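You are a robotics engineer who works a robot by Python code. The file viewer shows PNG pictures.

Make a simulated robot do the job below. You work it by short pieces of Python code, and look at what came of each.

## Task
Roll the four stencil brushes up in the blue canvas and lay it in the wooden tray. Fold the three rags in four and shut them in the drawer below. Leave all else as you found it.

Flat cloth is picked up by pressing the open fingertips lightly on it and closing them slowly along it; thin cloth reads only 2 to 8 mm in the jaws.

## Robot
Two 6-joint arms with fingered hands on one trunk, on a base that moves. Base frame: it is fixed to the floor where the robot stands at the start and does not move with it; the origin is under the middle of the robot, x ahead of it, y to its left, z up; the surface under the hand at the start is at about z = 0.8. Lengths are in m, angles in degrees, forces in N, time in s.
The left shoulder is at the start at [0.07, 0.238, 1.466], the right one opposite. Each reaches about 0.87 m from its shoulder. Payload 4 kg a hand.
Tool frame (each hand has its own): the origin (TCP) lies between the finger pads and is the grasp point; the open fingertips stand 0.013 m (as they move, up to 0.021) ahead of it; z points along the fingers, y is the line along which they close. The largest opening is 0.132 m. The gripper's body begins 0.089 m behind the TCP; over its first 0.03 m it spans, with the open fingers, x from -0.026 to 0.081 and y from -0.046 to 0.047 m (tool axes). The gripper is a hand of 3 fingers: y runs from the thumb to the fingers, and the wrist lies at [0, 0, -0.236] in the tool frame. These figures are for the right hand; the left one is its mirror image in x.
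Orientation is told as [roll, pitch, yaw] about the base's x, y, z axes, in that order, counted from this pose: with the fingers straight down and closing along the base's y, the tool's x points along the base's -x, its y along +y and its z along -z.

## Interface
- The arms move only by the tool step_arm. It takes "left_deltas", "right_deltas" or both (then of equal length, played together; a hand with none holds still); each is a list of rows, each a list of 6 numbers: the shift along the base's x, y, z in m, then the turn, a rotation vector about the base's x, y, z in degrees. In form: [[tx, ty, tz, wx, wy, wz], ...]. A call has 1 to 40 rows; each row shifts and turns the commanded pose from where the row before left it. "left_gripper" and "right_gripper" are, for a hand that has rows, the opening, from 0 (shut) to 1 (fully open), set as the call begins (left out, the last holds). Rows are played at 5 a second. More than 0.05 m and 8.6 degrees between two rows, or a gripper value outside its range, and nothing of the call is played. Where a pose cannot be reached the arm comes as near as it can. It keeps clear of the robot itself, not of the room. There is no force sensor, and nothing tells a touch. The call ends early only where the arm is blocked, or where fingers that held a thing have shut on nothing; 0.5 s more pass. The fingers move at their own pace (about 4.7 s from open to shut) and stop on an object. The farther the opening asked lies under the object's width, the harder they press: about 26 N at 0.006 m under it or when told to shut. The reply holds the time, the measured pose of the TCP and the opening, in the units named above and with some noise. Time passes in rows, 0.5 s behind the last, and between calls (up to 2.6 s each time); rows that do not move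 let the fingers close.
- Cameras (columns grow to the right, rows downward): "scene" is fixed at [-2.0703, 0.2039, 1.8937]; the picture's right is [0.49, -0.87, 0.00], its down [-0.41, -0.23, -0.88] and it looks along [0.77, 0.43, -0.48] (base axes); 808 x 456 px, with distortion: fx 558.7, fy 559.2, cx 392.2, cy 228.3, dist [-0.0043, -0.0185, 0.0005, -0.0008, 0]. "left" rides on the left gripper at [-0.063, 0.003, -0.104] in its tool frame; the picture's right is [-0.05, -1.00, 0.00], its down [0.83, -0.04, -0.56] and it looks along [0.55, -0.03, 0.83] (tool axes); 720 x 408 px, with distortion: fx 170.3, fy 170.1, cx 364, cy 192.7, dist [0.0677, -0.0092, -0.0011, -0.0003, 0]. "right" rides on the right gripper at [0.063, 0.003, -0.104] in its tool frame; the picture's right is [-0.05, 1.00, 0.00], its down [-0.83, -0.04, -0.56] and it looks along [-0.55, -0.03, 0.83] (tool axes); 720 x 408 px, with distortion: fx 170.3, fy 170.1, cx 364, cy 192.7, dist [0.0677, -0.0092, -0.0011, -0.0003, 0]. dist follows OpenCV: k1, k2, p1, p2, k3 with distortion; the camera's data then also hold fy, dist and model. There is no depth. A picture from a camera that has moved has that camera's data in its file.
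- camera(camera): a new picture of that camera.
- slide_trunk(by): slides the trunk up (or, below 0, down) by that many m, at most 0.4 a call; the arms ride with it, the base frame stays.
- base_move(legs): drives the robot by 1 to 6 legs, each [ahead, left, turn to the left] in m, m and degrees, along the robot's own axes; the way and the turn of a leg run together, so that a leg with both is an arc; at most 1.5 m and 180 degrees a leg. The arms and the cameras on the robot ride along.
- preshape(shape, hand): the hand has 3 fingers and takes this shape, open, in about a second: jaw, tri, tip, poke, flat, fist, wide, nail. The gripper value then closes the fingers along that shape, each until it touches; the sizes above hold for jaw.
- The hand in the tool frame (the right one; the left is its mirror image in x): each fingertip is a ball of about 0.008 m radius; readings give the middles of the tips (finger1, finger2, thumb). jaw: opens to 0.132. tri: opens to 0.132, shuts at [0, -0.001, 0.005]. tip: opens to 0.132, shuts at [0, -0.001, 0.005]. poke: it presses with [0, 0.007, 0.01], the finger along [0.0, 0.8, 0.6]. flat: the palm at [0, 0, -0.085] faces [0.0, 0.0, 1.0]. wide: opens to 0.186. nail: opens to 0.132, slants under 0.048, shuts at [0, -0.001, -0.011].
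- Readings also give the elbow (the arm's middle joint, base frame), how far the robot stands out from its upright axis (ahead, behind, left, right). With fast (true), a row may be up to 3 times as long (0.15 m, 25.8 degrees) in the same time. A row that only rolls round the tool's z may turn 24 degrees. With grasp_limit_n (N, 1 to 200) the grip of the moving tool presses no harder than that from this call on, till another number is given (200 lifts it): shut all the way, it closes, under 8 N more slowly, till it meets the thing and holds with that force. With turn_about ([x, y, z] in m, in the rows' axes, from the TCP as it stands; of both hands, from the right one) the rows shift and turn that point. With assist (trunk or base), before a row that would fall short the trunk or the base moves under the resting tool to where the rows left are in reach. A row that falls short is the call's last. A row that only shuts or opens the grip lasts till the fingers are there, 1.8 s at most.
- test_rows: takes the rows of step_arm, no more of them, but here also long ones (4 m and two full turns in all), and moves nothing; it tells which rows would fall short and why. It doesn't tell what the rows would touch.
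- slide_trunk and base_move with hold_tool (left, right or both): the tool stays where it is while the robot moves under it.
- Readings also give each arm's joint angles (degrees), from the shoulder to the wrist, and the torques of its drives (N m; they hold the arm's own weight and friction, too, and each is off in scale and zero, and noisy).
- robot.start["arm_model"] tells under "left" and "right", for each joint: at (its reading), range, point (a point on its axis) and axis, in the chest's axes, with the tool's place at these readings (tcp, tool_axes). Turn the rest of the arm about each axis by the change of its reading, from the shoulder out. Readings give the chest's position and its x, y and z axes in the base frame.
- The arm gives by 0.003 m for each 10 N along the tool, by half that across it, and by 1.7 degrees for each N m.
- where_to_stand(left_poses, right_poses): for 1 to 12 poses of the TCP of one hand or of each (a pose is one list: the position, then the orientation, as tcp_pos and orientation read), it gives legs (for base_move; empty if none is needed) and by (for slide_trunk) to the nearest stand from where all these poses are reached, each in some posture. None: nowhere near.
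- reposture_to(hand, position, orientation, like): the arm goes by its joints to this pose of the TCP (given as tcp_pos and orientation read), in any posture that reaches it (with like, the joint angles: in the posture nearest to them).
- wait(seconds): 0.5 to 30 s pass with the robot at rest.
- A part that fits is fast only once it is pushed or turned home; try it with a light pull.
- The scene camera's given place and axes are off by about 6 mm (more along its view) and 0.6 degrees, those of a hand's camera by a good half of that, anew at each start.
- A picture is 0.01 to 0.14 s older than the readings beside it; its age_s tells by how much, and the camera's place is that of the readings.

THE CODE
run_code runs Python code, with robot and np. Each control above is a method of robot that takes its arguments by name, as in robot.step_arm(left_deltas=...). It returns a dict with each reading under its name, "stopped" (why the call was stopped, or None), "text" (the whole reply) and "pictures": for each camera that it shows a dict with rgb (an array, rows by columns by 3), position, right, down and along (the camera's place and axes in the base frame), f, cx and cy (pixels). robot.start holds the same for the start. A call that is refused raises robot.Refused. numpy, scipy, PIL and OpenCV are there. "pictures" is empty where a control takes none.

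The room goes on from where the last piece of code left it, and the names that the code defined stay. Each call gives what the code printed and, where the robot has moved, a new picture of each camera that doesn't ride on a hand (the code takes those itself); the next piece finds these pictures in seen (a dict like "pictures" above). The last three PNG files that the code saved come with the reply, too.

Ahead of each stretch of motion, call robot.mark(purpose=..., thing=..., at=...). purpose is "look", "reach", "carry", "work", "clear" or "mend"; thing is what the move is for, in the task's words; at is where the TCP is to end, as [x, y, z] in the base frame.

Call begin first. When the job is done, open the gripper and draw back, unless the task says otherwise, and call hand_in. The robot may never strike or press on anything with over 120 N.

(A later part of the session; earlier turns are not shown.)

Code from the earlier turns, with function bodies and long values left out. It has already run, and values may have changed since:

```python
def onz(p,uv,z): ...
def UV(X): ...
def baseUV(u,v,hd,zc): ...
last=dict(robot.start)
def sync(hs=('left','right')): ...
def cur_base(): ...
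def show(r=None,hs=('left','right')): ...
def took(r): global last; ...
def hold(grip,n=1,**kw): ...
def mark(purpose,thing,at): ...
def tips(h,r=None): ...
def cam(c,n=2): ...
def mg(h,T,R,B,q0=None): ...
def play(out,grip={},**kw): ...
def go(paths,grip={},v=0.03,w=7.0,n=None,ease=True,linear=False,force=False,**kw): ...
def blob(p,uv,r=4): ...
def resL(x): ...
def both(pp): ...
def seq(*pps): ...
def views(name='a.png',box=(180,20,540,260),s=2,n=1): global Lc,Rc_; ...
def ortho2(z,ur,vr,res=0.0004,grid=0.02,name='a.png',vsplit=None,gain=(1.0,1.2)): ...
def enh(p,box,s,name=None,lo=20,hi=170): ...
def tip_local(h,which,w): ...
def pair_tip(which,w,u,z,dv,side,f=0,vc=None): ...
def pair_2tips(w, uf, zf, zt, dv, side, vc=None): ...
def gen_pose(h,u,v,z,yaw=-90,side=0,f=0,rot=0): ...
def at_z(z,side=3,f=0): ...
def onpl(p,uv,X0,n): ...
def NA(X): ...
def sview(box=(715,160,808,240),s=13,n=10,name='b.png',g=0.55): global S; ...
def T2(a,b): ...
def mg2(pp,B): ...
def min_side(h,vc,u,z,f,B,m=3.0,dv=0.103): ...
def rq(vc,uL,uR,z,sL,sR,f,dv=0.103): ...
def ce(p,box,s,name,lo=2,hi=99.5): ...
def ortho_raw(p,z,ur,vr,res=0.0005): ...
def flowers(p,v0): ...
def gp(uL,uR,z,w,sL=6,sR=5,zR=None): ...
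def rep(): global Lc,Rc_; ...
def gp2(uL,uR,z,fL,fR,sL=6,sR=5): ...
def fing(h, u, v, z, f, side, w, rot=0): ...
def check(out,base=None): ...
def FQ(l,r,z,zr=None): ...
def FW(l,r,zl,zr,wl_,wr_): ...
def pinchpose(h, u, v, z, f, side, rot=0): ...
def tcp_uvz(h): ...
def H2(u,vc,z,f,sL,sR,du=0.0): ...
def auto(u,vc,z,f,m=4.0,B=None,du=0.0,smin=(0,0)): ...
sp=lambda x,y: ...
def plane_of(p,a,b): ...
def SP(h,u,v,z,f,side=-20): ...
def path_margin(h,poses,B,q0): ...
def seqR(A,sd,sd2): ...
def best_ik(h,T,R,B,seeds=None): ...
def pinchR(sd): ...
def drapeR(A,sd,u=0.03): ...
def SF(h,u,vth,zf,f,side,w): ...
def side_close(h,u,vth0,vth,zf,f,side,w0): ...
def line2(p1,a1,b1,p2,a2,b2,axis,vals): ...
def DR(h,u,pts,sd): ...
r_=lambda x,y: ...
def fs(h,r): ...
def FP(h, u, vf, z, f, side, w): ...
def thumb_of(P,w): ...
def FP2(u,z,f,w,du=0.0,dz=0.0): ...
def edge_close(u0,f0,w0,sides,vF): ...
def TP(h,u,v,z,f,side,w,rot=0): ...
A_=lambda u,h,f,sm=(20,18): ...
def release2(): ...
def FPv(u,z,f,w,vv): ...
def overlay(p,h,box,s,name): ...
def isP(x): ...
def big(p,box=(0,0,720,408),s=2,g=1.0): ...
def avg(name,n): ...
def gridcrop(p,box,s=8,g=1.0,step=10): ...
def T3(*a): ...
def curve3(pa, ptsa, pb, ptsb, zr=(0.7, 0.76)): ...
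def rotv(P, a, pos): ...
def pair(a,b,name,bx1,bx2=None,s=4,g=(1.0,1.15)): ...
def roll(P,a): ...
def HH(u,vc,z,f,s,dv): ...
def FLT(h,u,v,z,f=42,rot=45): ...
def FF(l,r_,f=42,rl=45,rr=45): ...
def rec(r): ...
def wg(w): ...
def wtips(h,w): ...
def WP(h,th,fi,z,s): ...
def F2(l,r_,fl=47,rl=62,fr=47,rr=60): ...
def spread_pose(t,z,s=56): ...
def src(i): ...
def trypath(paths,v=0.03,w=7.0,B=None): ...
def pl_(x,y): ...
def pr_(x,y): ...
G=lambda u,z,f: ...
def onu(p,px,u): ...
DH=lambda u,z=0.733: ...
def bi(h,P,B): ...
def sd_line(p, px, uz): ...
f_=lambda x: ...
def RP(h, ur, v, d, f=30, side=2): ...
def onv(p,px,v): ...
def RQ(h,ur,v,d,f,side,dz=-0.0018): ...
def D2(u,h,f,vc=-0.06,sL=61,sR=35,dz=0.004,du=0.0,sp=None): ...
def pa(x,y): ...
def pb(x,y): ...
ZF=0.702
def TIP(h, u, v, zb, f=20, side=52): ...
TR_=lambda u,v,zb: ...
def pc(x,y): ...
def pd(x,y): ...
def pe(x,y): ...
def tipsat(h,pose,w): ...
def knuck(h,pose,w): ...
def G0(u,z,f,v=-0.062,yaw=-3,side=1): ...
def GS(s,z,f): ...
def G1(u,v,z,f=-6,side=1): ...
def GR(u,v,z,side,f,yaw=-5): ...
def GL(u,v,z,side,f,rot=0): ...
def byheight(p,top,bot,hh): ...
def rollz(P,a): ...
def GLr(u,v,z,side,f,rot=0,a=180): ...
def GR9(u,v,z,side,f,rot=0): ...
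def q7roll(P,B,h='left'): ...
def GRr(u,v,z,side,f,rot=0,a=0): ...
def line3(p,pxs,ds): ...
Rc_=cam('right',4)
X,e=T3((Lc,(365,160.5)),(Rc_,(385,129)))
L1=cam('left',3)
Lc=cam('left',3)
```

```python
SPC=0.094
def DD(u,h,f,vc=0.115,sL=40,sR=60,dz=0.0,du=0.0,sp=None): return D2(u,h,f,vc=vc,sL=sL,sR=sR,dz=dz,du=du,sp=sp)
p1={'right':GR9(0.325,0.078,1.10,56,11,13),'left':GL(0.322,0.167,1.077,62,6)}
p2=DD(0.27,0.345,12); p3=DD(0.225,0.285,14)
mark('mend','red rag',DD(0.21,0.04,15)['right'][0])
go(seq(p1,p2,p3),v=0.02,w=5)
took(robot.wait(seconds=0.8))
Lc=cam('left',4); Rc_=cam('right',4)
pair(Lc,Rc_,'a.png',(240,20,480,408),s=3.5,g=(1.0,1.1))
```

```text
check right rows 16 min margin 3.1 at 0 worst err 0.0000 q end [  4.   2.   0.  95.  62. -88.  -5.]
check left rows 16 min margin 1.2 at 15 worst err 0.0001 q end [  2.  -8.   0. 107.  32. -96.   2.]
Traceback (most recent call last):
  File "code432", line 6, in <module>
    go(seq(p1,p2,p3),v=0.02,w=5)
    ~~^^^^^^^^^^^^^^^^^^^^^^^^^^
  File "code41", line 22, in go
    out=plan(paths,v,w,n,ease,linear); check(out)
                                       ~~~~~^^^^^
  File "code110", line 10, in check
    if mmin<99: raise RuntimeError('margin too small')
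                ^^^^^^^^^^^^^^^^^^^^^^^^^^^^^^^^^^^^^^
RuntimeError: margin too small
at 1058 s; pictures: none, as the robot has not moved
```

```python
def DD(u,h,f,vc=0.12,sL=46,sR=60,dz=0.0,du=0.0,sp=None): return D2(u,h,f,vc=vc,sL=sL,sR=sR,dz=dz,du=du,sp=sp)
for a in [(0.155,0.25,12),(0.22,0.17,14),(0.28,0.11,18),(0.21,0.04,15)]:
    pp=DD(*a); print(a,bi('left',pp['left'],cur_base()),bi('right',pp['right'],cur_base()))
p2=DD(0.27,0.345,12); p3=DD(0.225,0.285,14)
go(seq(p1,p2,p3),v=0.02,w=5)
took(robot.wait(seconds=0.8))
Lc=cam('left',4); Rc_=cam('right',4)
pair(Lc,Rc_,'a.png',(240,20,480,408),s=3.5,g=(1.0,1.1))
```

```text
(0.155, 0.25, 12) (6.0, [-10, -3, 0, 111, 43, -90, -1]) (13.2, [-8, 1, 0, 101, 62, -86, -8])
(0.22, 0.17, 14) (7.4, [1, -2, 0, 85, 45, -77, -12]) (12.6, [6, 1, 0, 71, 64, -78, -24])
(0.28, 0.11, 18) (8.0, [14, -1, 0, 57, 51, -64, -27]) (15.6, [28, 1, 0, 27, 71, -67, -50])
(0.21, 0.04, 15) (8.0, [9, -1, 0, 49, 55, -59, -36]) (-99.0, None)
check right rows 15 min margin 3.2 at 0 worst err 0.0000 q end [  4.   1.   0.  95.  61. -88.  -5.]
check left rows 15 min margin 6.6 at 14 worst err 0.0001 q end [  2.  -3.   0. 105.  43. -92.   2.]
t 1064.3 stopped None base [-0.2328, 0.1348, -4.8] chest z 1.4001
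right uvz [0.225  0.0714 0.9871] err mm [-0.  -1.6  0.1] rot err [-0.1 -0.1 -0.2] w 0.0 q [4.1, 2.1, 0.0, 94.9, 62.1, -87.4, -4.4] tq [9.39, 0.39, -0.2, 6.86, 0.81, 0.17, 0.03]
left uvz [0.2253 0.1666 0.9871] err mm [ 0.3 -0.4  0.1] rot err [-0.  -0.   0.2] w 0.0 q [2.8, -3.7, 0.0, 104.5, 42.3, -92.4, 1.9] tq [8.83, -0.43, 0.34, 5.39, 0.76, 0.2, 0.13]
at 1065 s; pictures: scene, a.png
```

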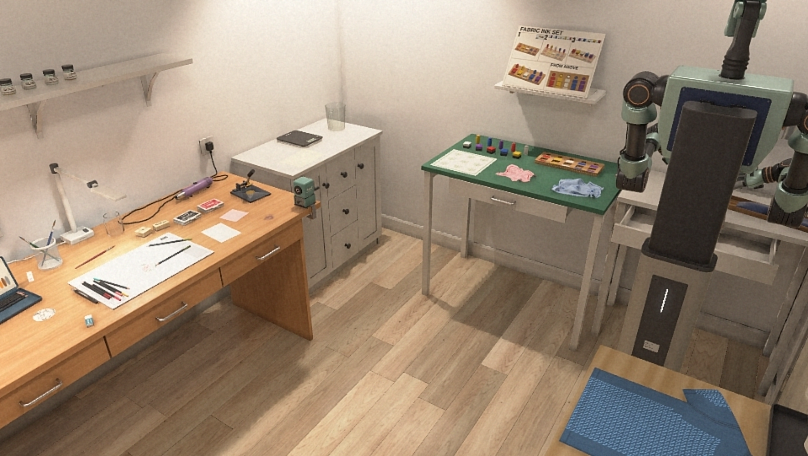

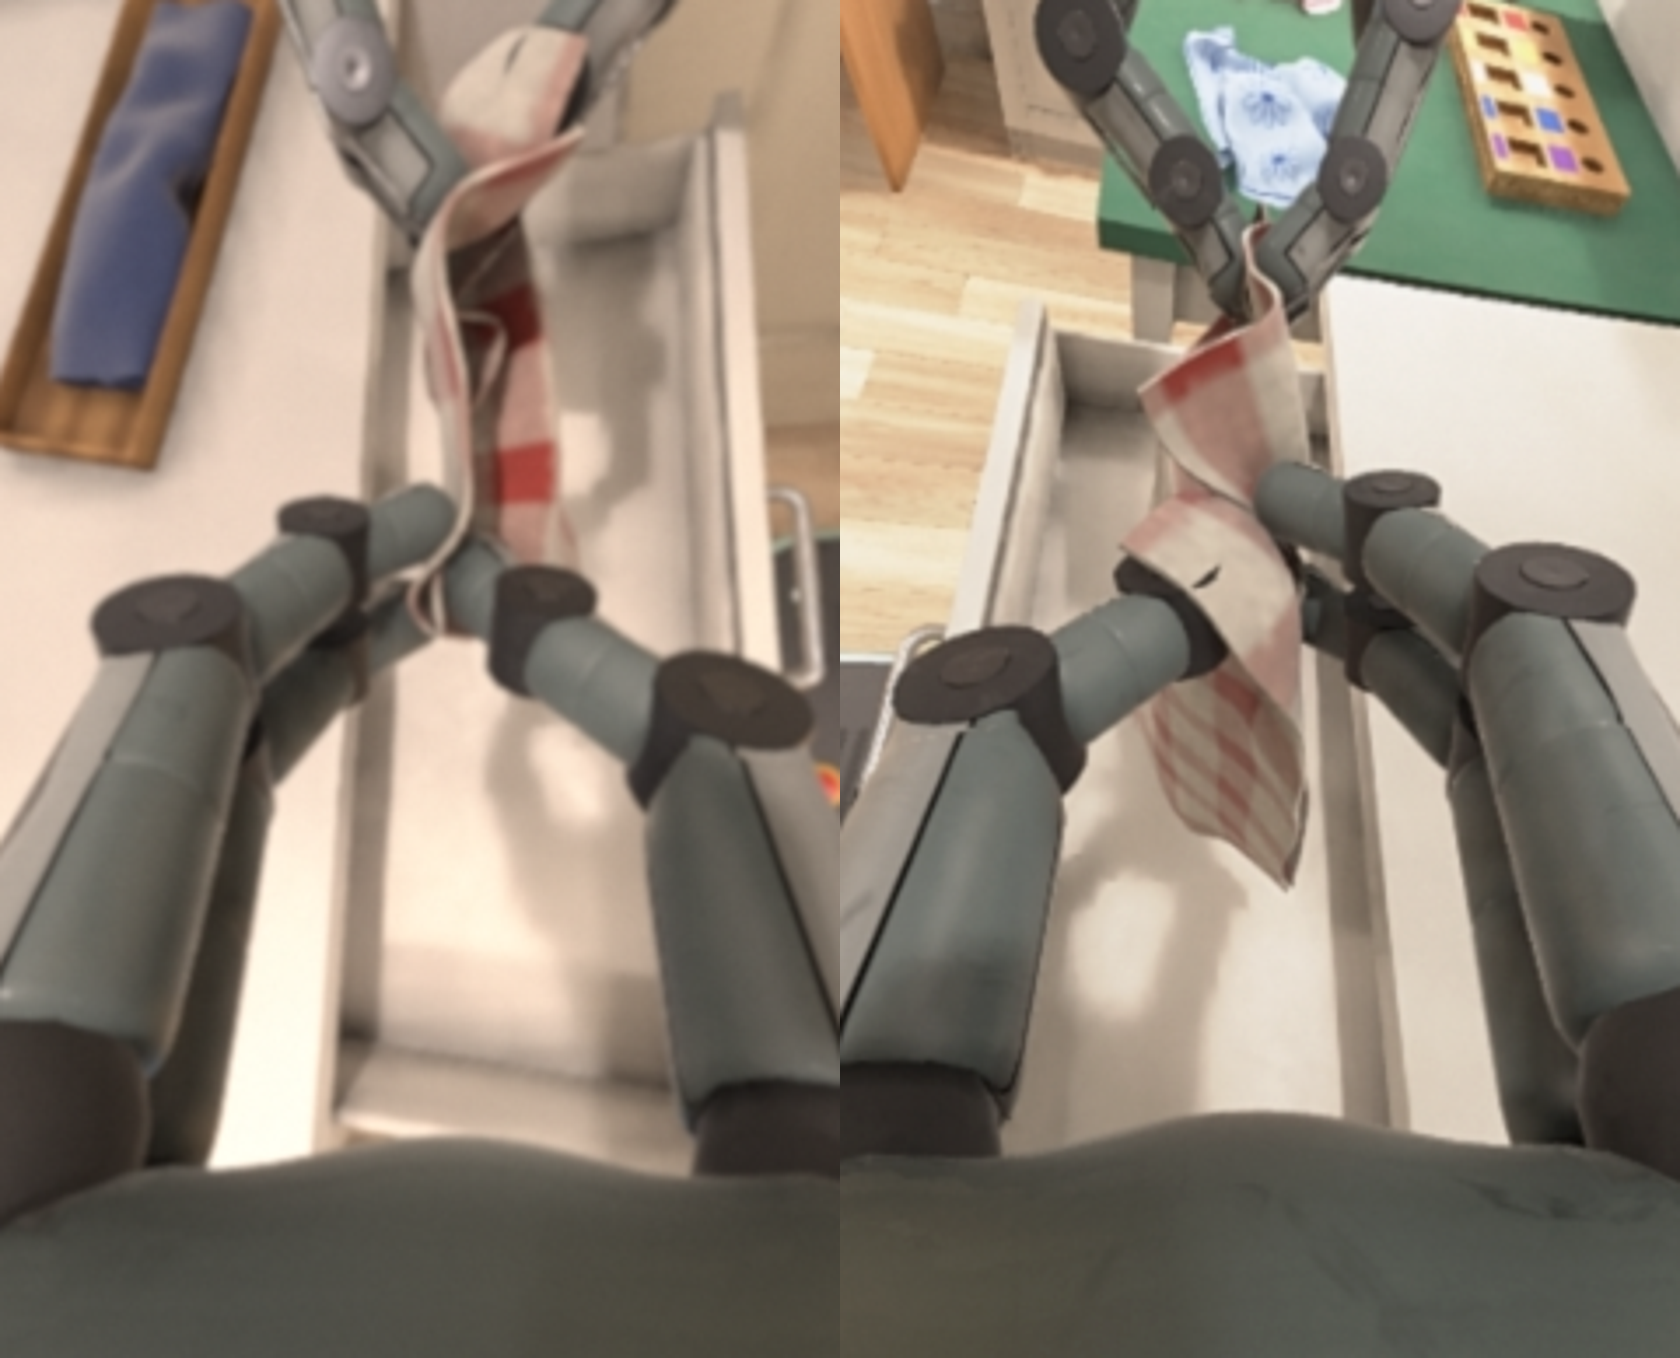

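```python
gridcrop(Rc_,(305,190,395,290),10,1.2,10).save('b.png'); gridcrop(Lc,(340,140,430,230),10,1.1,10).save('a.png')
for z in (0.75,0.77): print(z,[np.round(UV(onz(Rc_,p,z)),3).tolist() for p in [(368,274),(340,257),(326,225),(373,246)]])
print(UV(Lc['position']),UV(Rc_['position']))
```

```text
0.75 [[0.28, 0.017, 0.75], [0.228, 0.046, 0.75], [0.198, 0.105, 0.75], [0.292, 0.065, 0.75]]
0.77 [[0.276, 0.016, 0.77], [0.227, 0.044, 0.77], [0.199, 0.1, 0.77], [0.287, 0.062, 0.77]]
[0.2007 0.1965 1.1011] [0.2033 0.0118 1.0899]
at 1065 s; pictures: b.png, a.png
```

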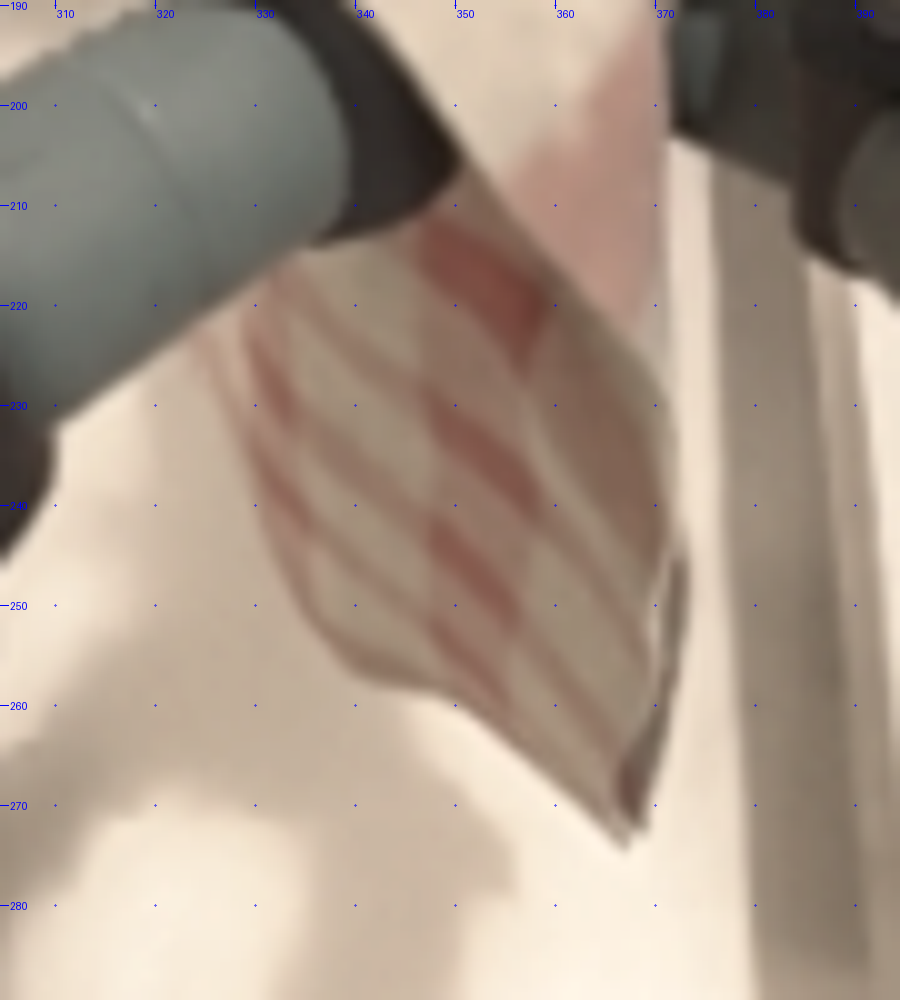

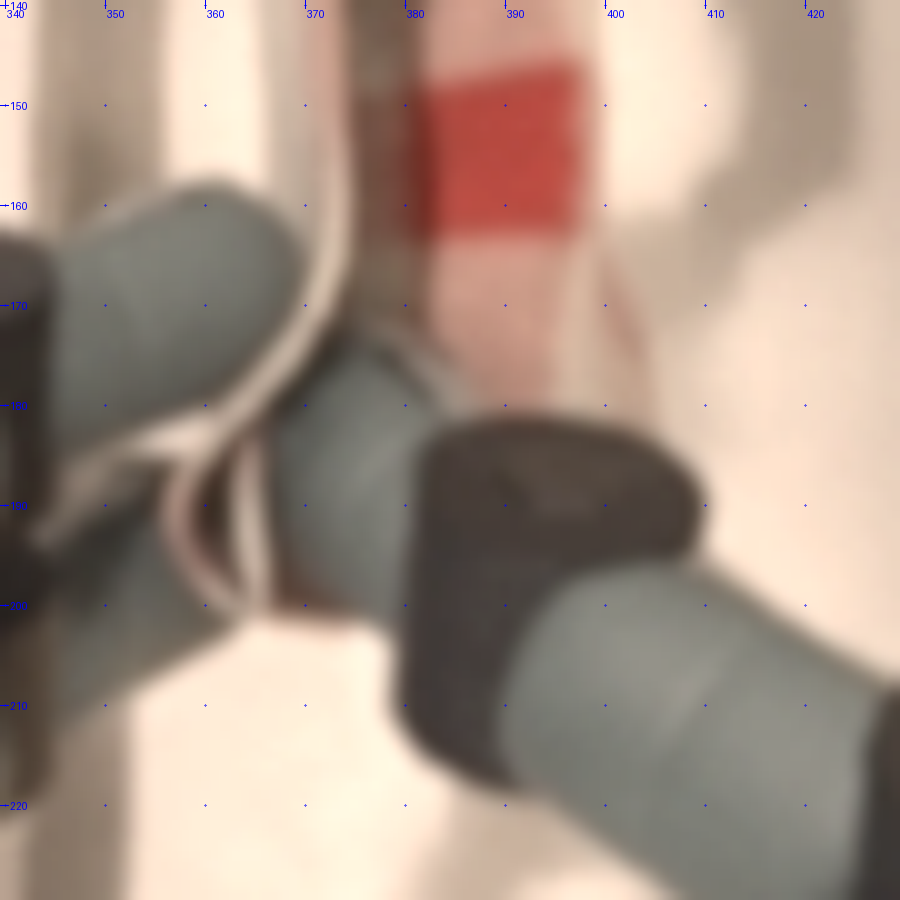

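```python
def DE(u,h,fL,fR,sL,sR,rotR=0,rotL=0,vc=0.12,sp=0.095,dz=0.0,du=0.0):
    return {'left':GL(u+du,vc+sp/2,ZF+h-dz,sL,fL,rotL),'right':GR9(u-du,vc-sp/2,ZF+h+dz,sR,fR,rotR)}
for zc in (1.40,1.35):
  B=baseUV(-0.2423,0.117,-0.5,zc); print('chest',zc)
  for a in [(0.2,0.275,5,2,46,76,-20),(0.15,0.24,5,2,46,76,-20),(0.22,0.165,8,4,46,72,-15),(0.28,0.11,14,10,46,66,-10),(0.21,0.04,15,12,46,60,-5)]:
    pp=DE(*a); print(a,bi('left',pp['left'],B),bi('right',pp['right'],B))
```

```text
chest 1.4
(0.2, 0.275, 5, 2, 46, 76, -20) (6.7, [2, -3, 0, 104, 44, -98, 8]) (15.0, [-9, 3, 0, 96, 79, -70, 0])
(0.15, 0.24, 5, 2, 46, 76, -20) (6.4, [-7, -3, 0, 107, 43, -94, 3]) (15.1, [-17, 3, 0, 96, 82, -68, -8])
(0.22, 0.165, 8, 4, 46, 72, -15) (7.6, [4, -2, 0, 81, 45, -81, -8]) (14.0, [3, 2, 0, 66, 80, -70, -21])
(0.28, 0.11, 14, 10, 46, 66, -10) (8.1, [17, -1, 0, 54, 50, -67, -24]) (15.9, [27, 1, 0, 23, 80, -66, -45])
(0.21, 0.04, 15, 12, 46, 60, -5) (8.1, [9, -1, 0, 49, 55, -59, -36]) (-99.0, None)
chest 1.35
(0.2, 0.275, 5, 2, 46, 76, -20) (6.3, [5, -3, 0, 110, 45, -104, 14]) (15.7, [-10, 4, 0, 106, 77, -71, 10])
(0.15, 0.24, 5, 2, 46, 76, -20) (5.8, [-6, -4, 0, 115, 43, -101, 10]) (15.9, [-18, 4, 0, 107, 80, -69, 2])
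(0.22, 0.165, 8, 4, 46, 72, -15) (7.3, [3, -2, 0, 91, 44, -87, -2]) (14.4, [-1, 3, 0, 79, 77, -72, -10])
(0.28, 0.11, 14, 10, 46, 66, -10) (7.9, [13, -2, 0, 69, 47, -74, -16]) (13.0, [16, 1, 0, 52, 73, -70, -27])
(0.21, 0.04, 15, 12, 46, 60, -5) (7.9, [3, -2, 0, 67, 50, -66, -25]) (12.2, [9, 1, 0, 51, 69, -67, -36])
at 1065 s; pictures: none, as the robot has not moved
```

```python
go(both(DE(0.19,0.31,5,2,46,77,-22)),v=0.012,w=4)
r=took(robot.slide_trunk(by=-0.05)); sync(); show()
took(robot.wait(seconds=0.6))
Lc=cam('left',4); Rc_=cam('right',4)
pair(Lc,Rc_,'a.png',(270,80,460,340),s=4.5,g=(1.0,1.1))
```

```text
check left rows 10 min margin 6.3 at 9 worst err 0.0001 q end [   2.   -3.    0.  110.   44. -103.   12.]
check right rows 10 min margin 13.1 at 0 worst err 0.0001 q end [-13.   4.   0. 105.  78. -68.   6.]
t 1068.0 stopped None base [-0.2328, 0.1348, -4.8] chest z 1.4001
left uvz [0.19   0.1675 1.0122] err mm [-0.   0.   0.2] rot err [-0.  -0.2  0.2] w 0.0 q [2.4, -3.9, 0.0, 110.3, 43.4, -102.6, 12.2] tq [7.81, -0.91, 0.36, 5.44, 0.66, 0.14, 0.08]
right uvz [0.1898 0.0717 1.0117] err mm [-0.2 -0.8 -0.3] rot err [-0.1 -0.2  0.1] w 0.0 q [-12.5, 4.4, 0.0, 105.0, 79.2, -68.0, 5.7] tq [4.6, 0.16, -0.21, 6.79, 0.92, 0.19, -0.01]
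t 1069.3 stopped None base [-0.2328, 0.1348, -4.8] chest z 1.3501
left uvz [0.1905 0.1676 0.9627] err mm [0. 0. 0.] rot err [0. 0. 0.] w 0.0 q [2.5, -3.9, 0.0, 110.3, 43.4, -102.6, 12.2] tq [7.32, -0.59, 0.29, 5.08, 0.7, 0.2, 0.05]
right uvz [0.1895 0.072  0.9618] err mm [0. 0. 0.] rot err [0. 0. 0.] w 0.0 q [-12.5, 4.3, 0.0, 105.1, 79.2, -68.0, 5.7] tq [5.36, 0.65, -0.23, 6.74, 0.94, 0.19, -0.02]
at 1070 s; pictures: scene, a.png
```

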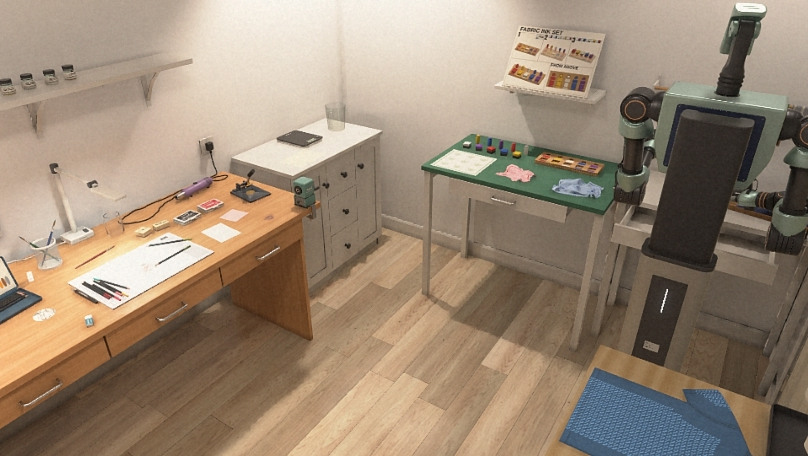

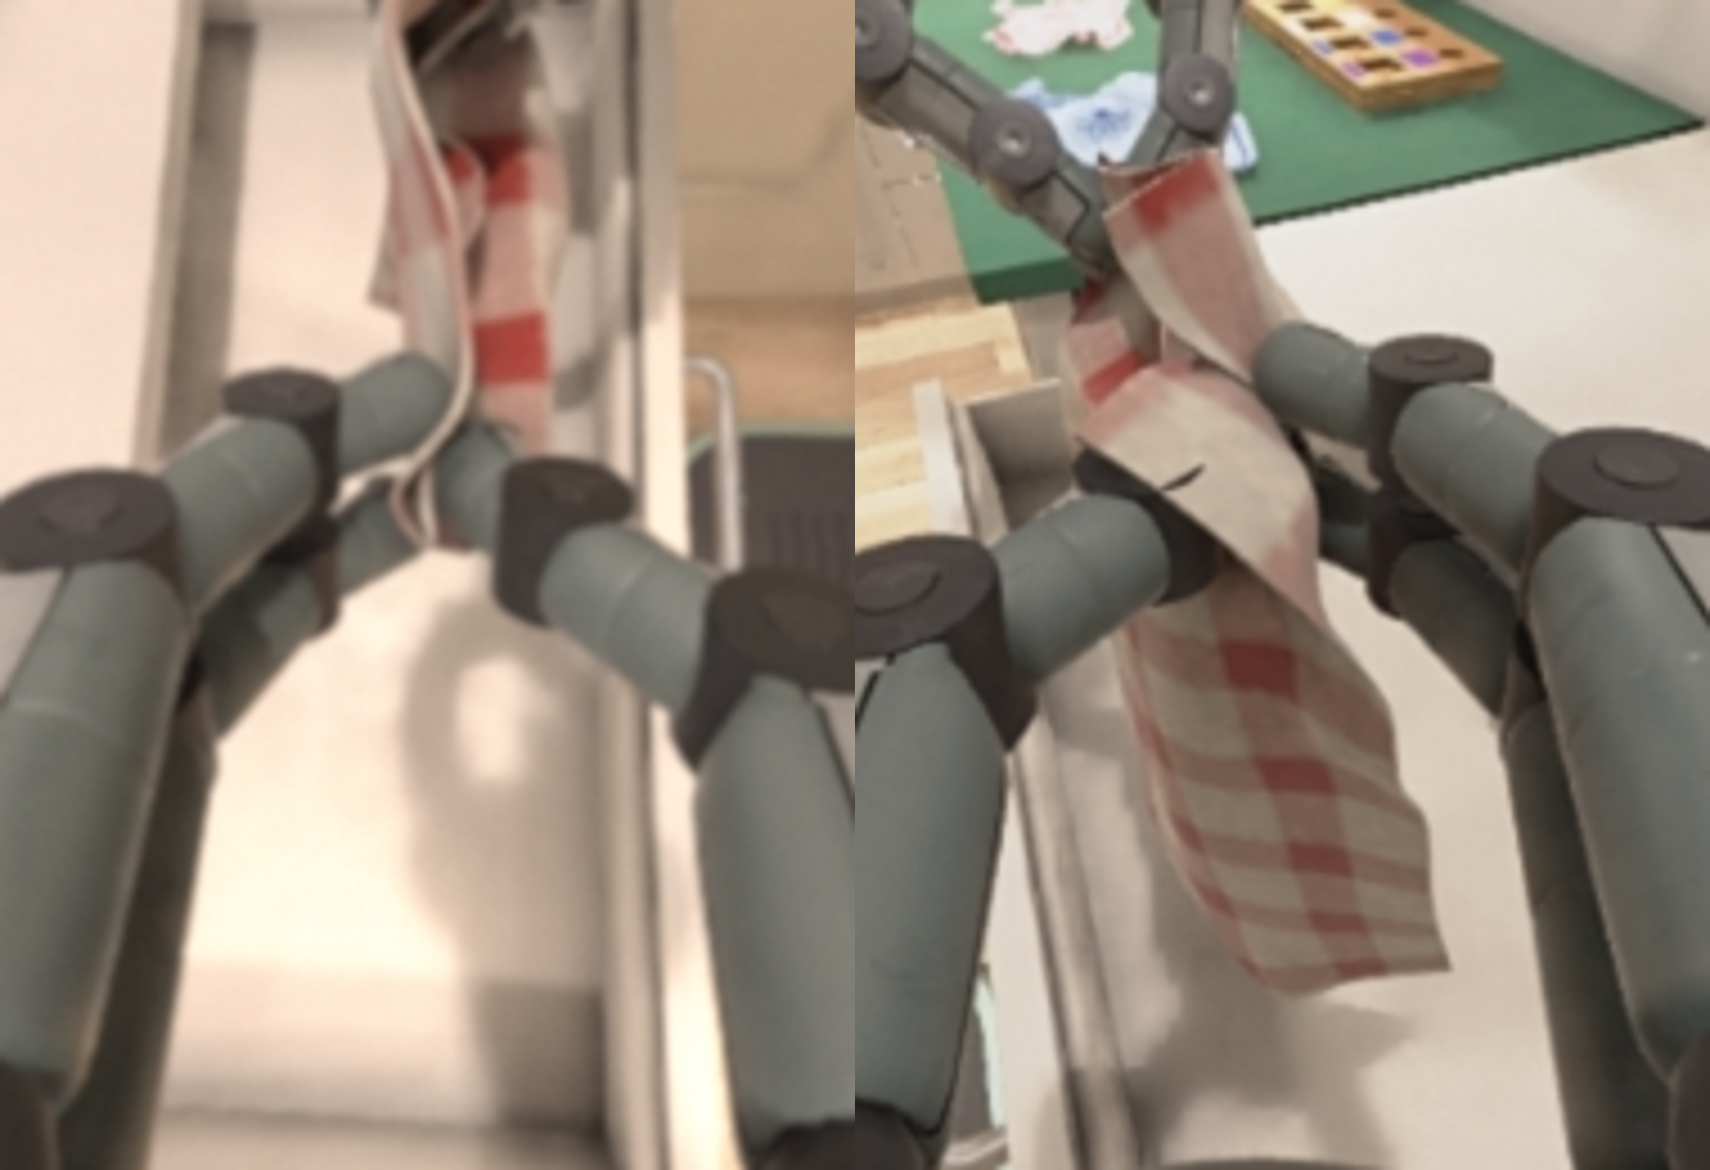

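```python
X,e=T3((Lc,(351.8,146.7)),(Rc_,(402.3,295))); print(X,e)
print([np.round(UV(onz(Rc_,p,X[2])),3).tolist() for p in [(402,295),(380,297),(365,300),(357,296),(345,277)]])
print([np.round(UV(onz(Lc,p,X[2])),3).tolist() for p in [(366,202),(374,202),(392,180)]])
```

```text
[0.2326 0.0301 0.7554] [[0.2, 0.1], [0.3, -0.1]]
[[0.232, 0.03, 0.755], [0.201, 0.04, 0.755], [0.179, 0.045, 0.755], [0.17, 0.054, 0.755], [0.162, 0.085, 0.755]]
[[0.199, 0.145, 0.755], [0.184, 0.144, 0.755], [0.15, 0.1, 0.755]]
at 1070 s; pictures: none, as the robot has not moved
```

```python
go(seq(DE(0.24,0.258,5,4,46,71,-10,dz=-0.006),DE(0.288,0.246,4,4,46,66,0,dz=-0.011,sp=0.093)),v=0.012,w=4)
took(robot.wait(seconds=0.6))
Lc=cam('left',4); Rc_=cam('right',4)
pair(Lc,Rc_,'a.png',(270,80,460,340),s=4.5,g=(1.0,1.1))
```

```text
check left rows 11 min margin 6.4 at 0 worst err 0.0000 q end [ 19.  -2.   0.  87.  45. -99.  10.]
check right rows 11 min margin 13.9 at 10 worst err 0.0001 q end [ 20.   2.   0.  70.  68. -90.  -4.]
t 1072.8 stopped None base [-0.2328, 0.1348, -4.8] chest z 1.3501
left uvz [0.288  0.1669 0.958 ] err mm [-0.   0.4 -1. ] rot err [ 0.  -0.1  0. ] w 0.0 q [19.6, -2.6, 0.0, 87.6, 44.0, -98.6, 9.7] tq [11.85, -1.34, 0.38, 5.88, 0.61, 0.14, 0.11]
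right uvz [0.2883 0.0741 0.9368] err mm [ 0.3  0.6 -0.2] rot err [-0.1  0.3 -0.2] w 0.0 q [20.2, 2.5, 0.0, 70.6, 68.3, -89.8, -3.2] tq [12.67, 0.31, -0.19, 6.8, 0.72, 0.05, 0.05]
at 1074 s; pictures: scene, a.png
```

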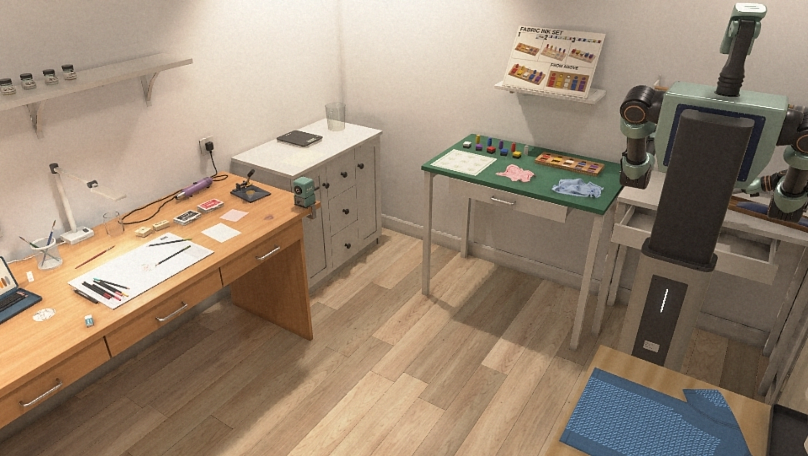

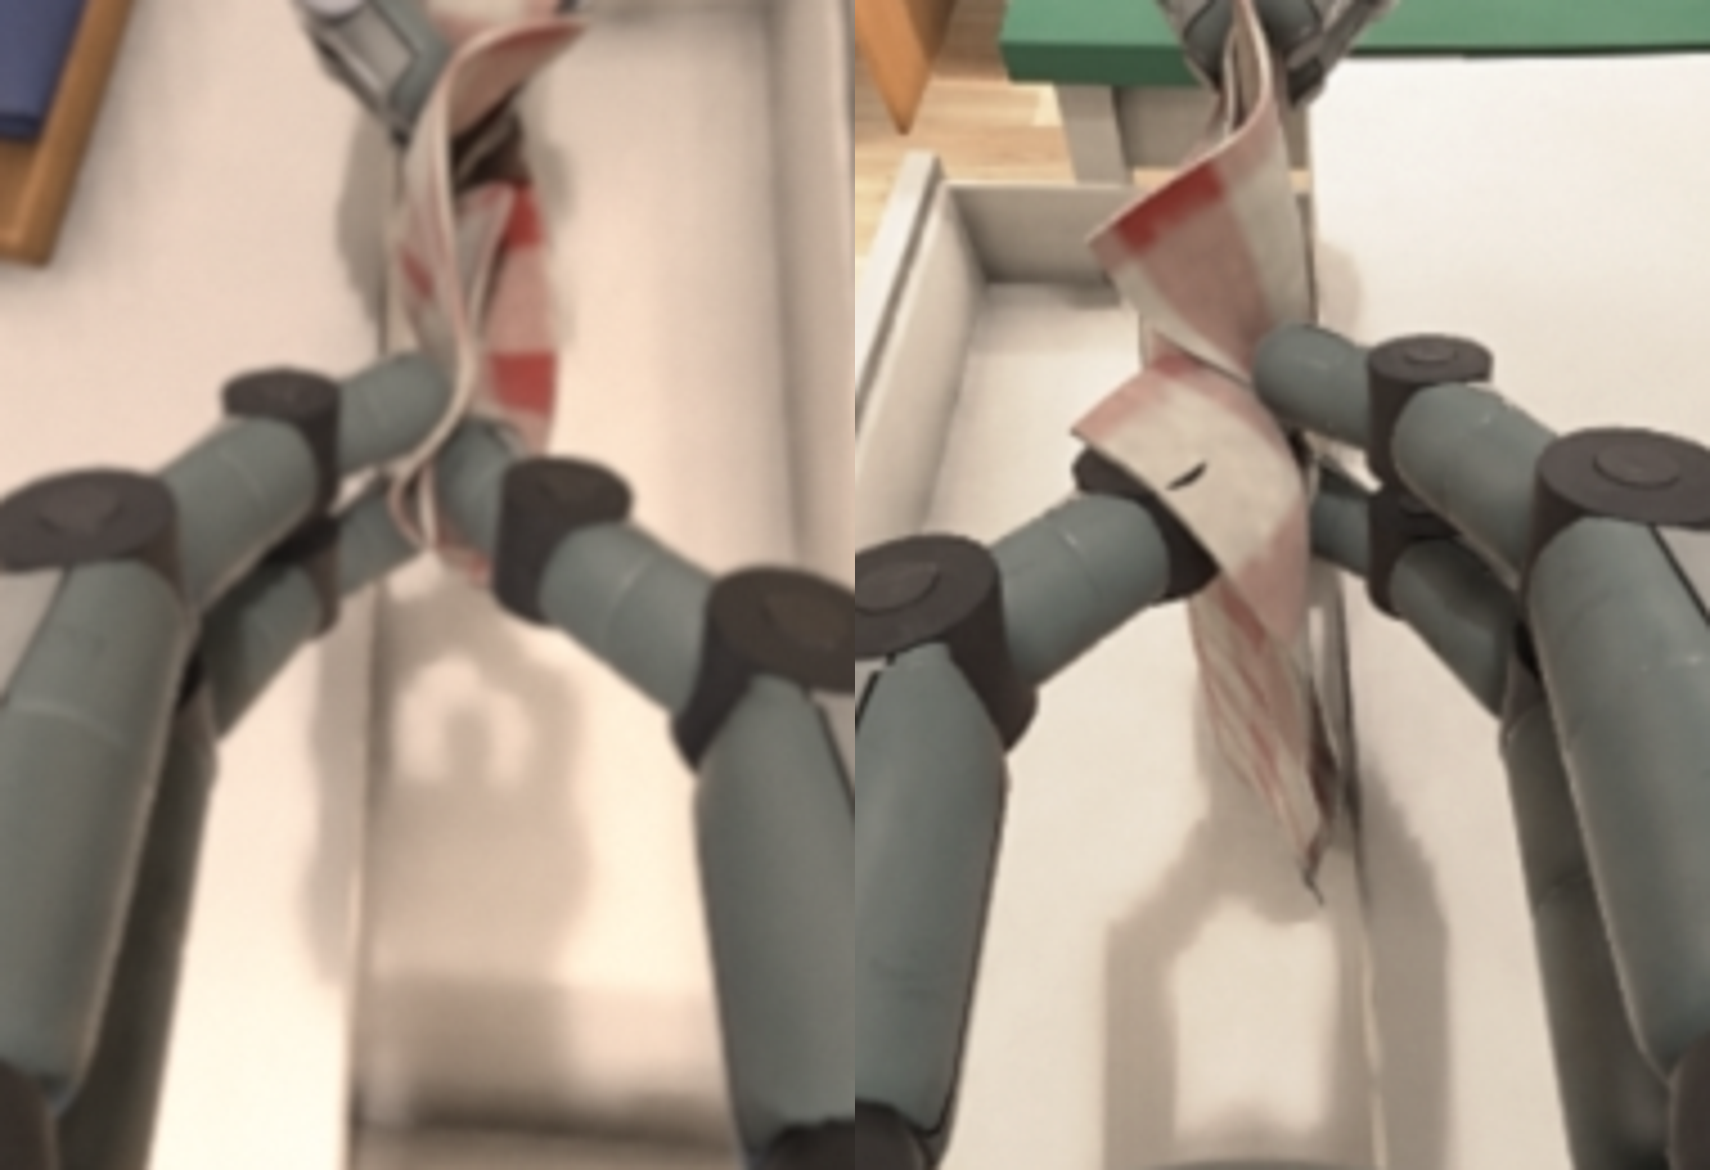

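```python
print([np.round(UV(onz(Rc_,p,z)),3).tolist() for p in [(373.5,280)] for z in (0.705,0.725)])
def DF(u,h,f=4,sR=64,sp=0.093,dz=-0.011,du=0,vc=0.12): return DE(u,h,f,f,46,sR,0,dz=dz,sp=sp,du=du,vc=vc)
go(seq(DF(0.287,0.232),DF(0.272,0.213),DF(0.235,0.176),DF(0.21,0.152)),v=0.010,w=4)
Lc=cam('left',4); Rc_=cam('right',4)
pair(Lc,Rc_,'a.png',(250,80,440,340),(290,80,480,340),s=4.5,g=(1.0,1.1))
ortho2(ZF+0.003,(0.10,0.36),(-0.02,0.24),0.0004,0.02,'c.png',gain=(1.0,1.1))
```

```text
[[0.309, 0.033, 0.705], [0.307, 0.032, 0.725]]
check left rows 15 min margin 7.2 at 14 worst err 0.0001 q end [  4.  -2.   0.  91.  44. -90.   1.]
check right rows 15 min margin 13.4 at 2 worst err 0.0001 q end [  8.   2.   0.  71.  66. -84. -14.]
t 1077.0 stopped None base [-0.2328, 0.1348, -4.8] chest z 1.3501
left uvz [0.2091 0.1664 0.8637] err mm [-0.9 -0.1 -1.3] rot err [ 0.  -0.1  0. ] w 0.0 q [3.8, -2.9, 0.0, 90.8, 43.0, -90.0, 0.6] tq [8.21, -1.45, 0.37, 5.88, 0.67, 0.05, 0.06]
right uvz [0.2098 0.0735 0.8432] err mm [-0.2  0.   0.2] rot err [-0.1  0.  -0.1] w 0.0 q [7.7, 2.2, 0.0, 71.5, 66.8, -84.4, -13.9] tq [9.27, 0.44, -0.14, 6.17, 0.78, -0.13, 0.0]
at 1077 s; pictures: scene, a.png, c.png
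```

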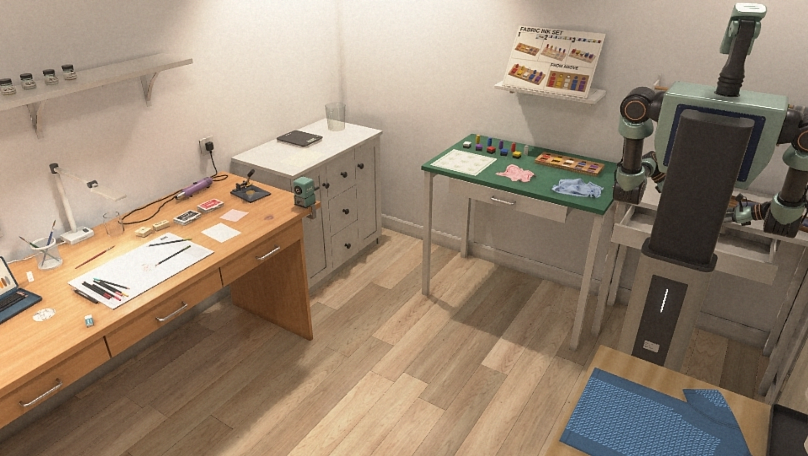

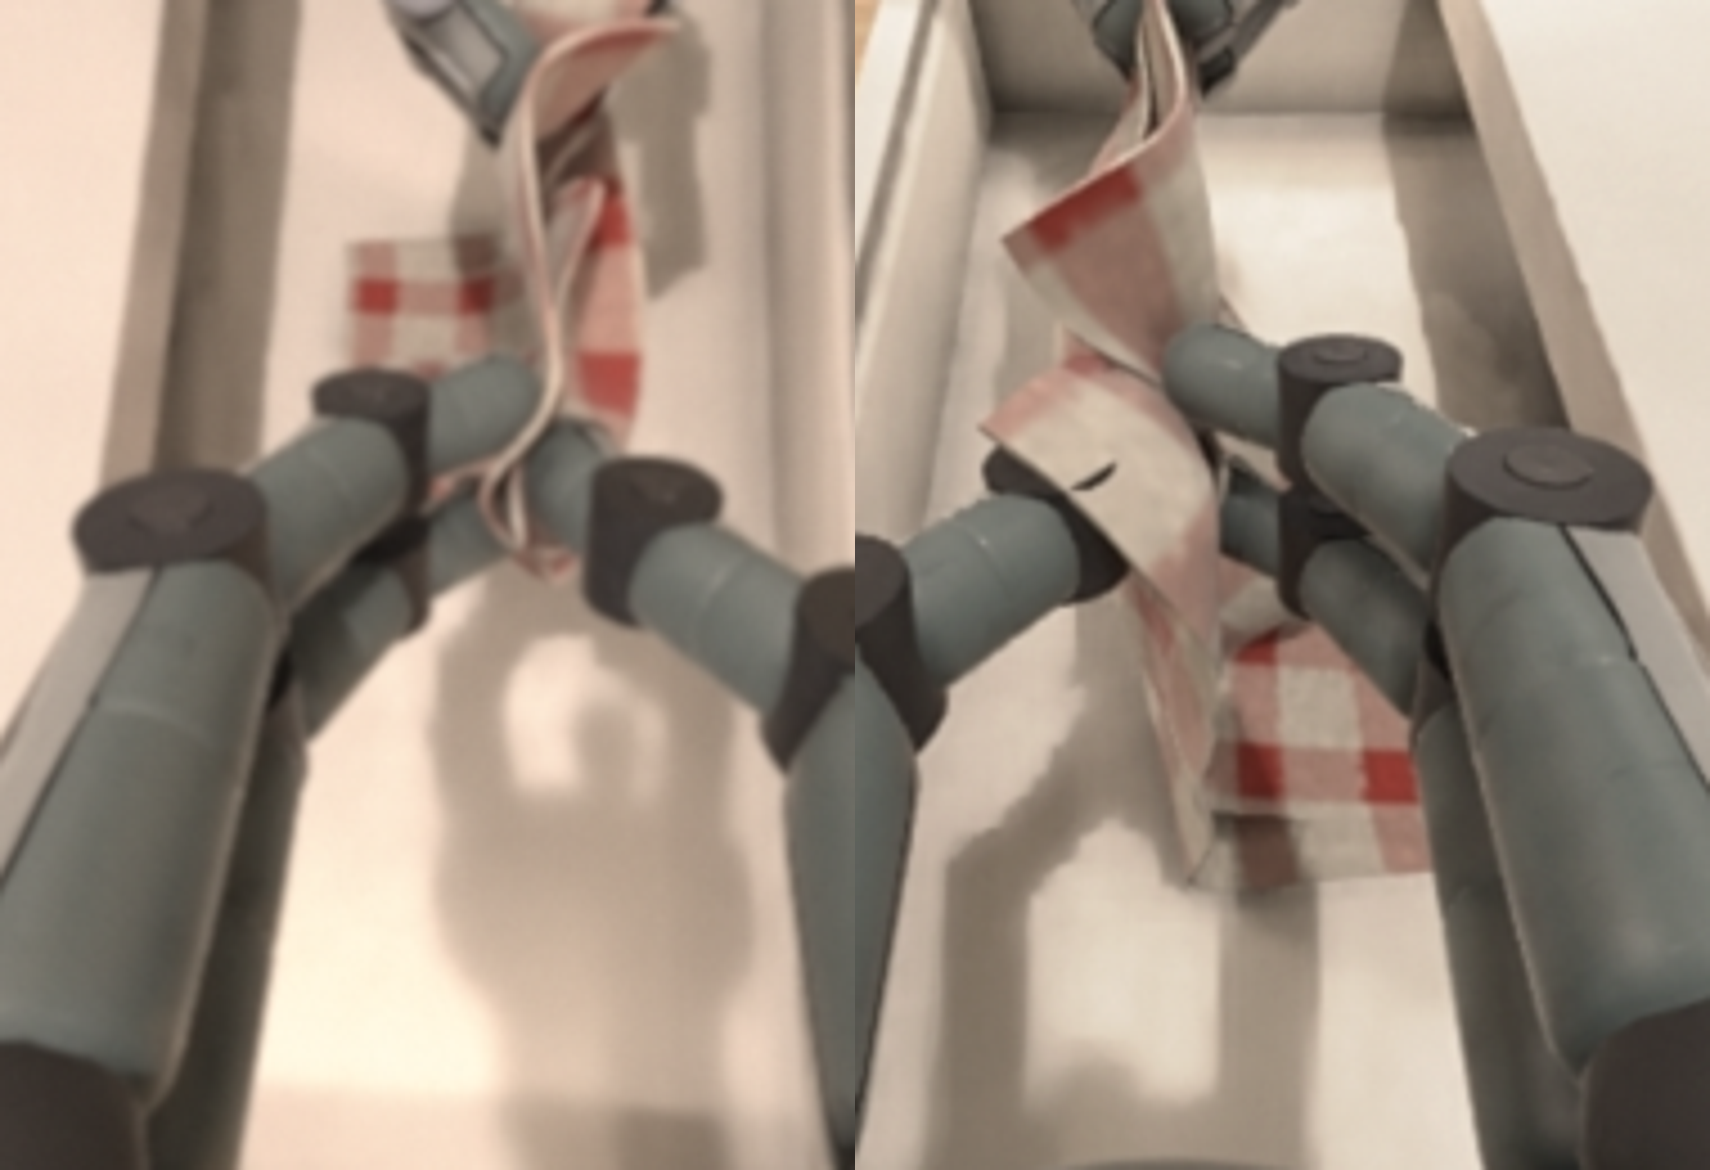

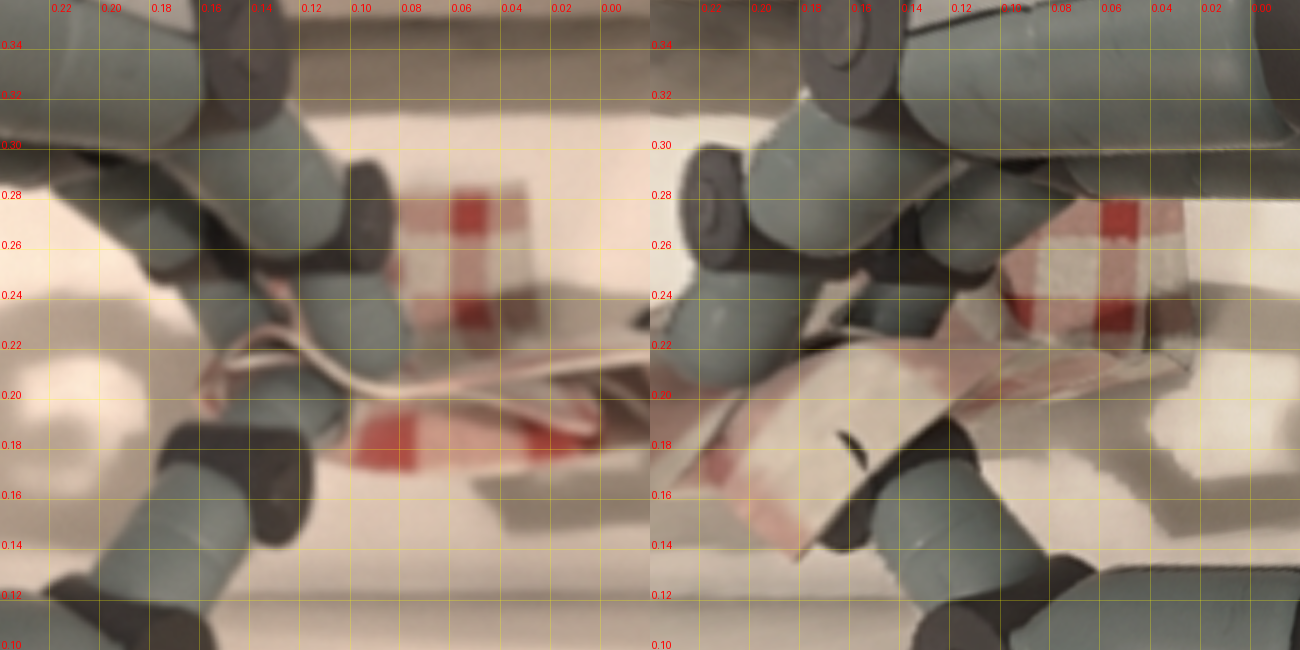

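```python
Lc=cam('left',6); Rc_=cam('right',6)
gridcrop(Rc_,(355,140,425,250),11,1.3,10).save('b.png'); gridcrop(Lc,(320,120,400,220),11,1.1,10).save('a.png')
```

```text
at 1077 s; pictures: b.png, a.png
```

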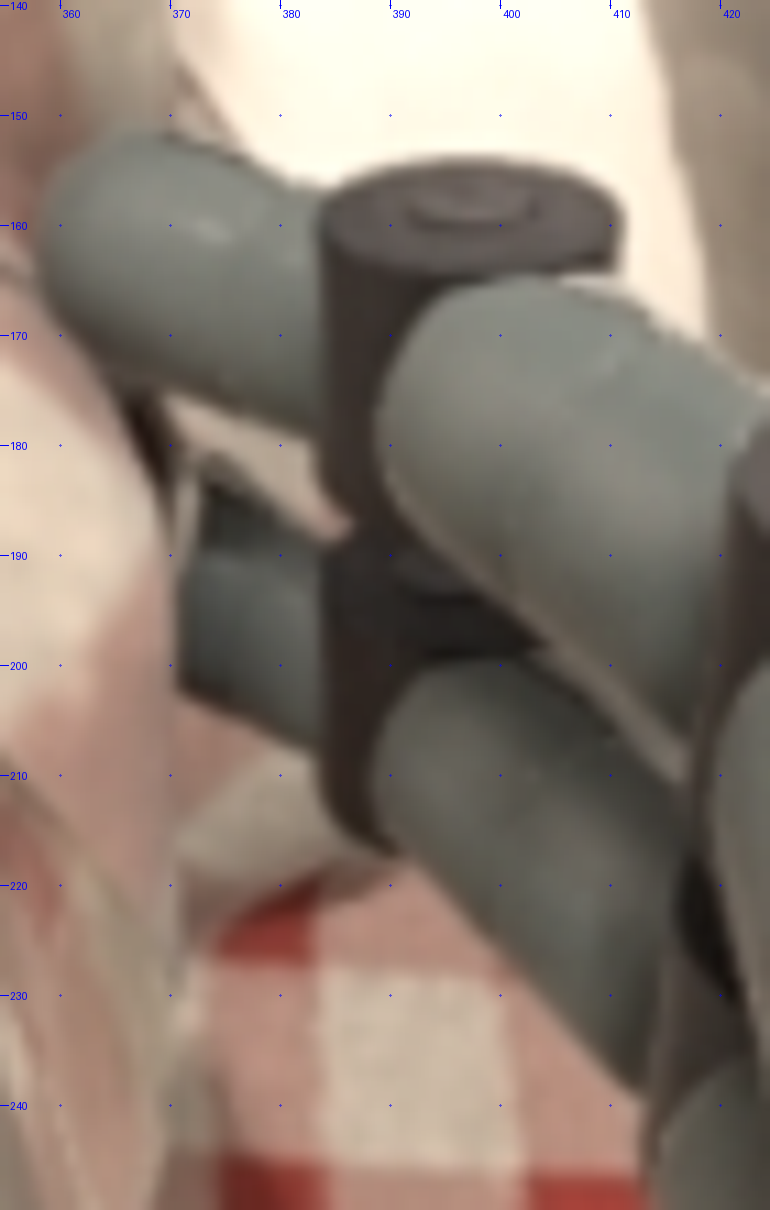

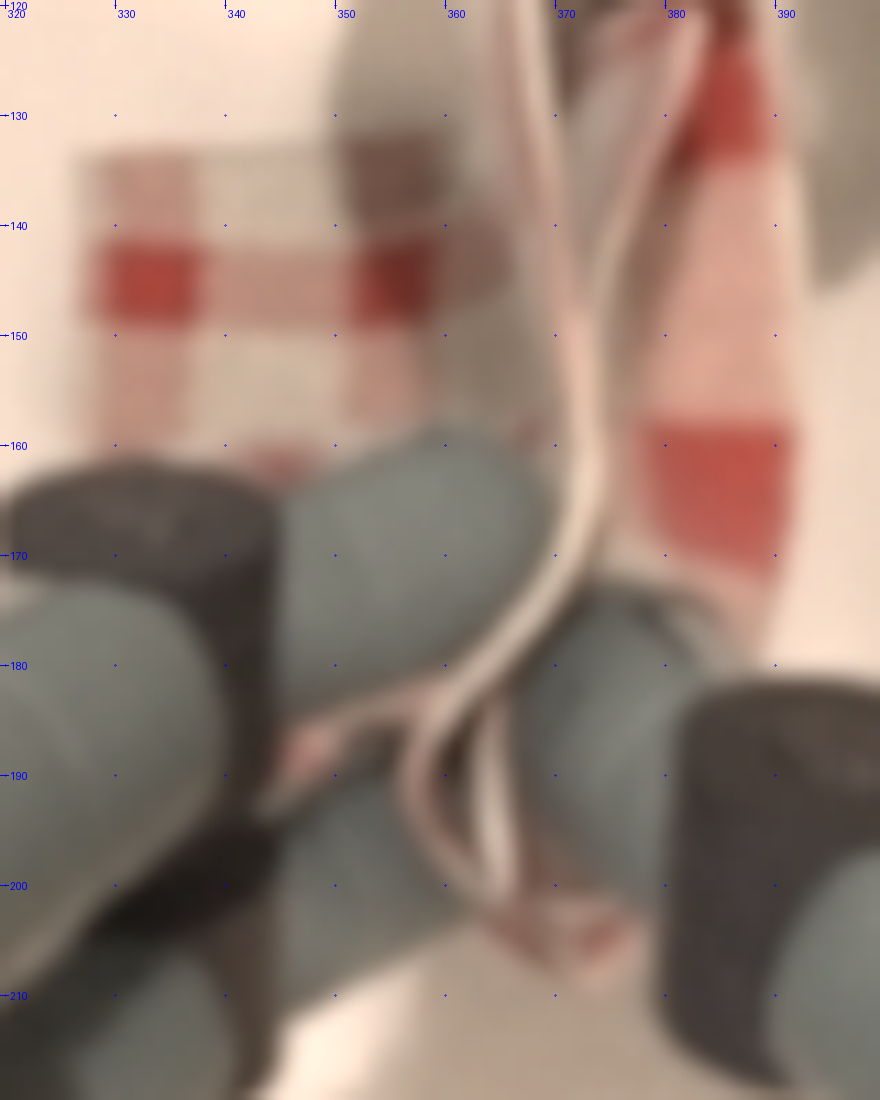

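```python
go(seq(DF(0.18,0.132,f=8)),v=0.010,w=4)
Lc=cam('left',4); Rc_=cam('right',4)
pair(Lc,Rc_,'a.png',(250,80,440,340),(290,80,480,340),s=4.5,g=(1.0,1.1))
ortho2(ZF+0.003,(0.10,0.36),(-0.02,0.24),0.0004,0.02,'c.png',gain=(1.0,1.1))
sc=cam('scene',4); big(sc,(690,170,790,280),9).save('b.png')
```

```text
check left rows 6 min margin 6.9 at 5 worst err 0.0001 q end [ -4.  -3.   0.  95.  44. -85.  -5.]
check right rows 6 min margin 13.5 at 0 worst err 0.0001 q end [  2.   2.   0.  74.  67. -81. -20.]
t 1078.8 stopped None base [-0.2328, 0.1348, -4.8] chest z 1.3501
left uvz [0.1797 0.1664 0.844 ] err mm [-0.3 -0.1 -1. ] rot err [0.4 0.3 0.1] w 0.0 q [-3.2, -3.3, 0.0, 94.9, 42.4, -85.6, -4.3] tq [7.13, -1.52, 0.34, 5.46, 0.69, -0.09, 0.12]
right uvz [0.1797 0.0737 0.8229] err mm [-0.3  0.2 -0.1] rot err [ 0.1  0.2 -0.1] w 0.0 q [2.0, 2.3, 0.0, 74.1, 67.9, -81.5, -20.2] tq [8.44, 0.22, -0.19, 5.93, 0.67, -0.11, -0.02]
at 1079 s; pictures: scene, a.png, c.png, b.png
```

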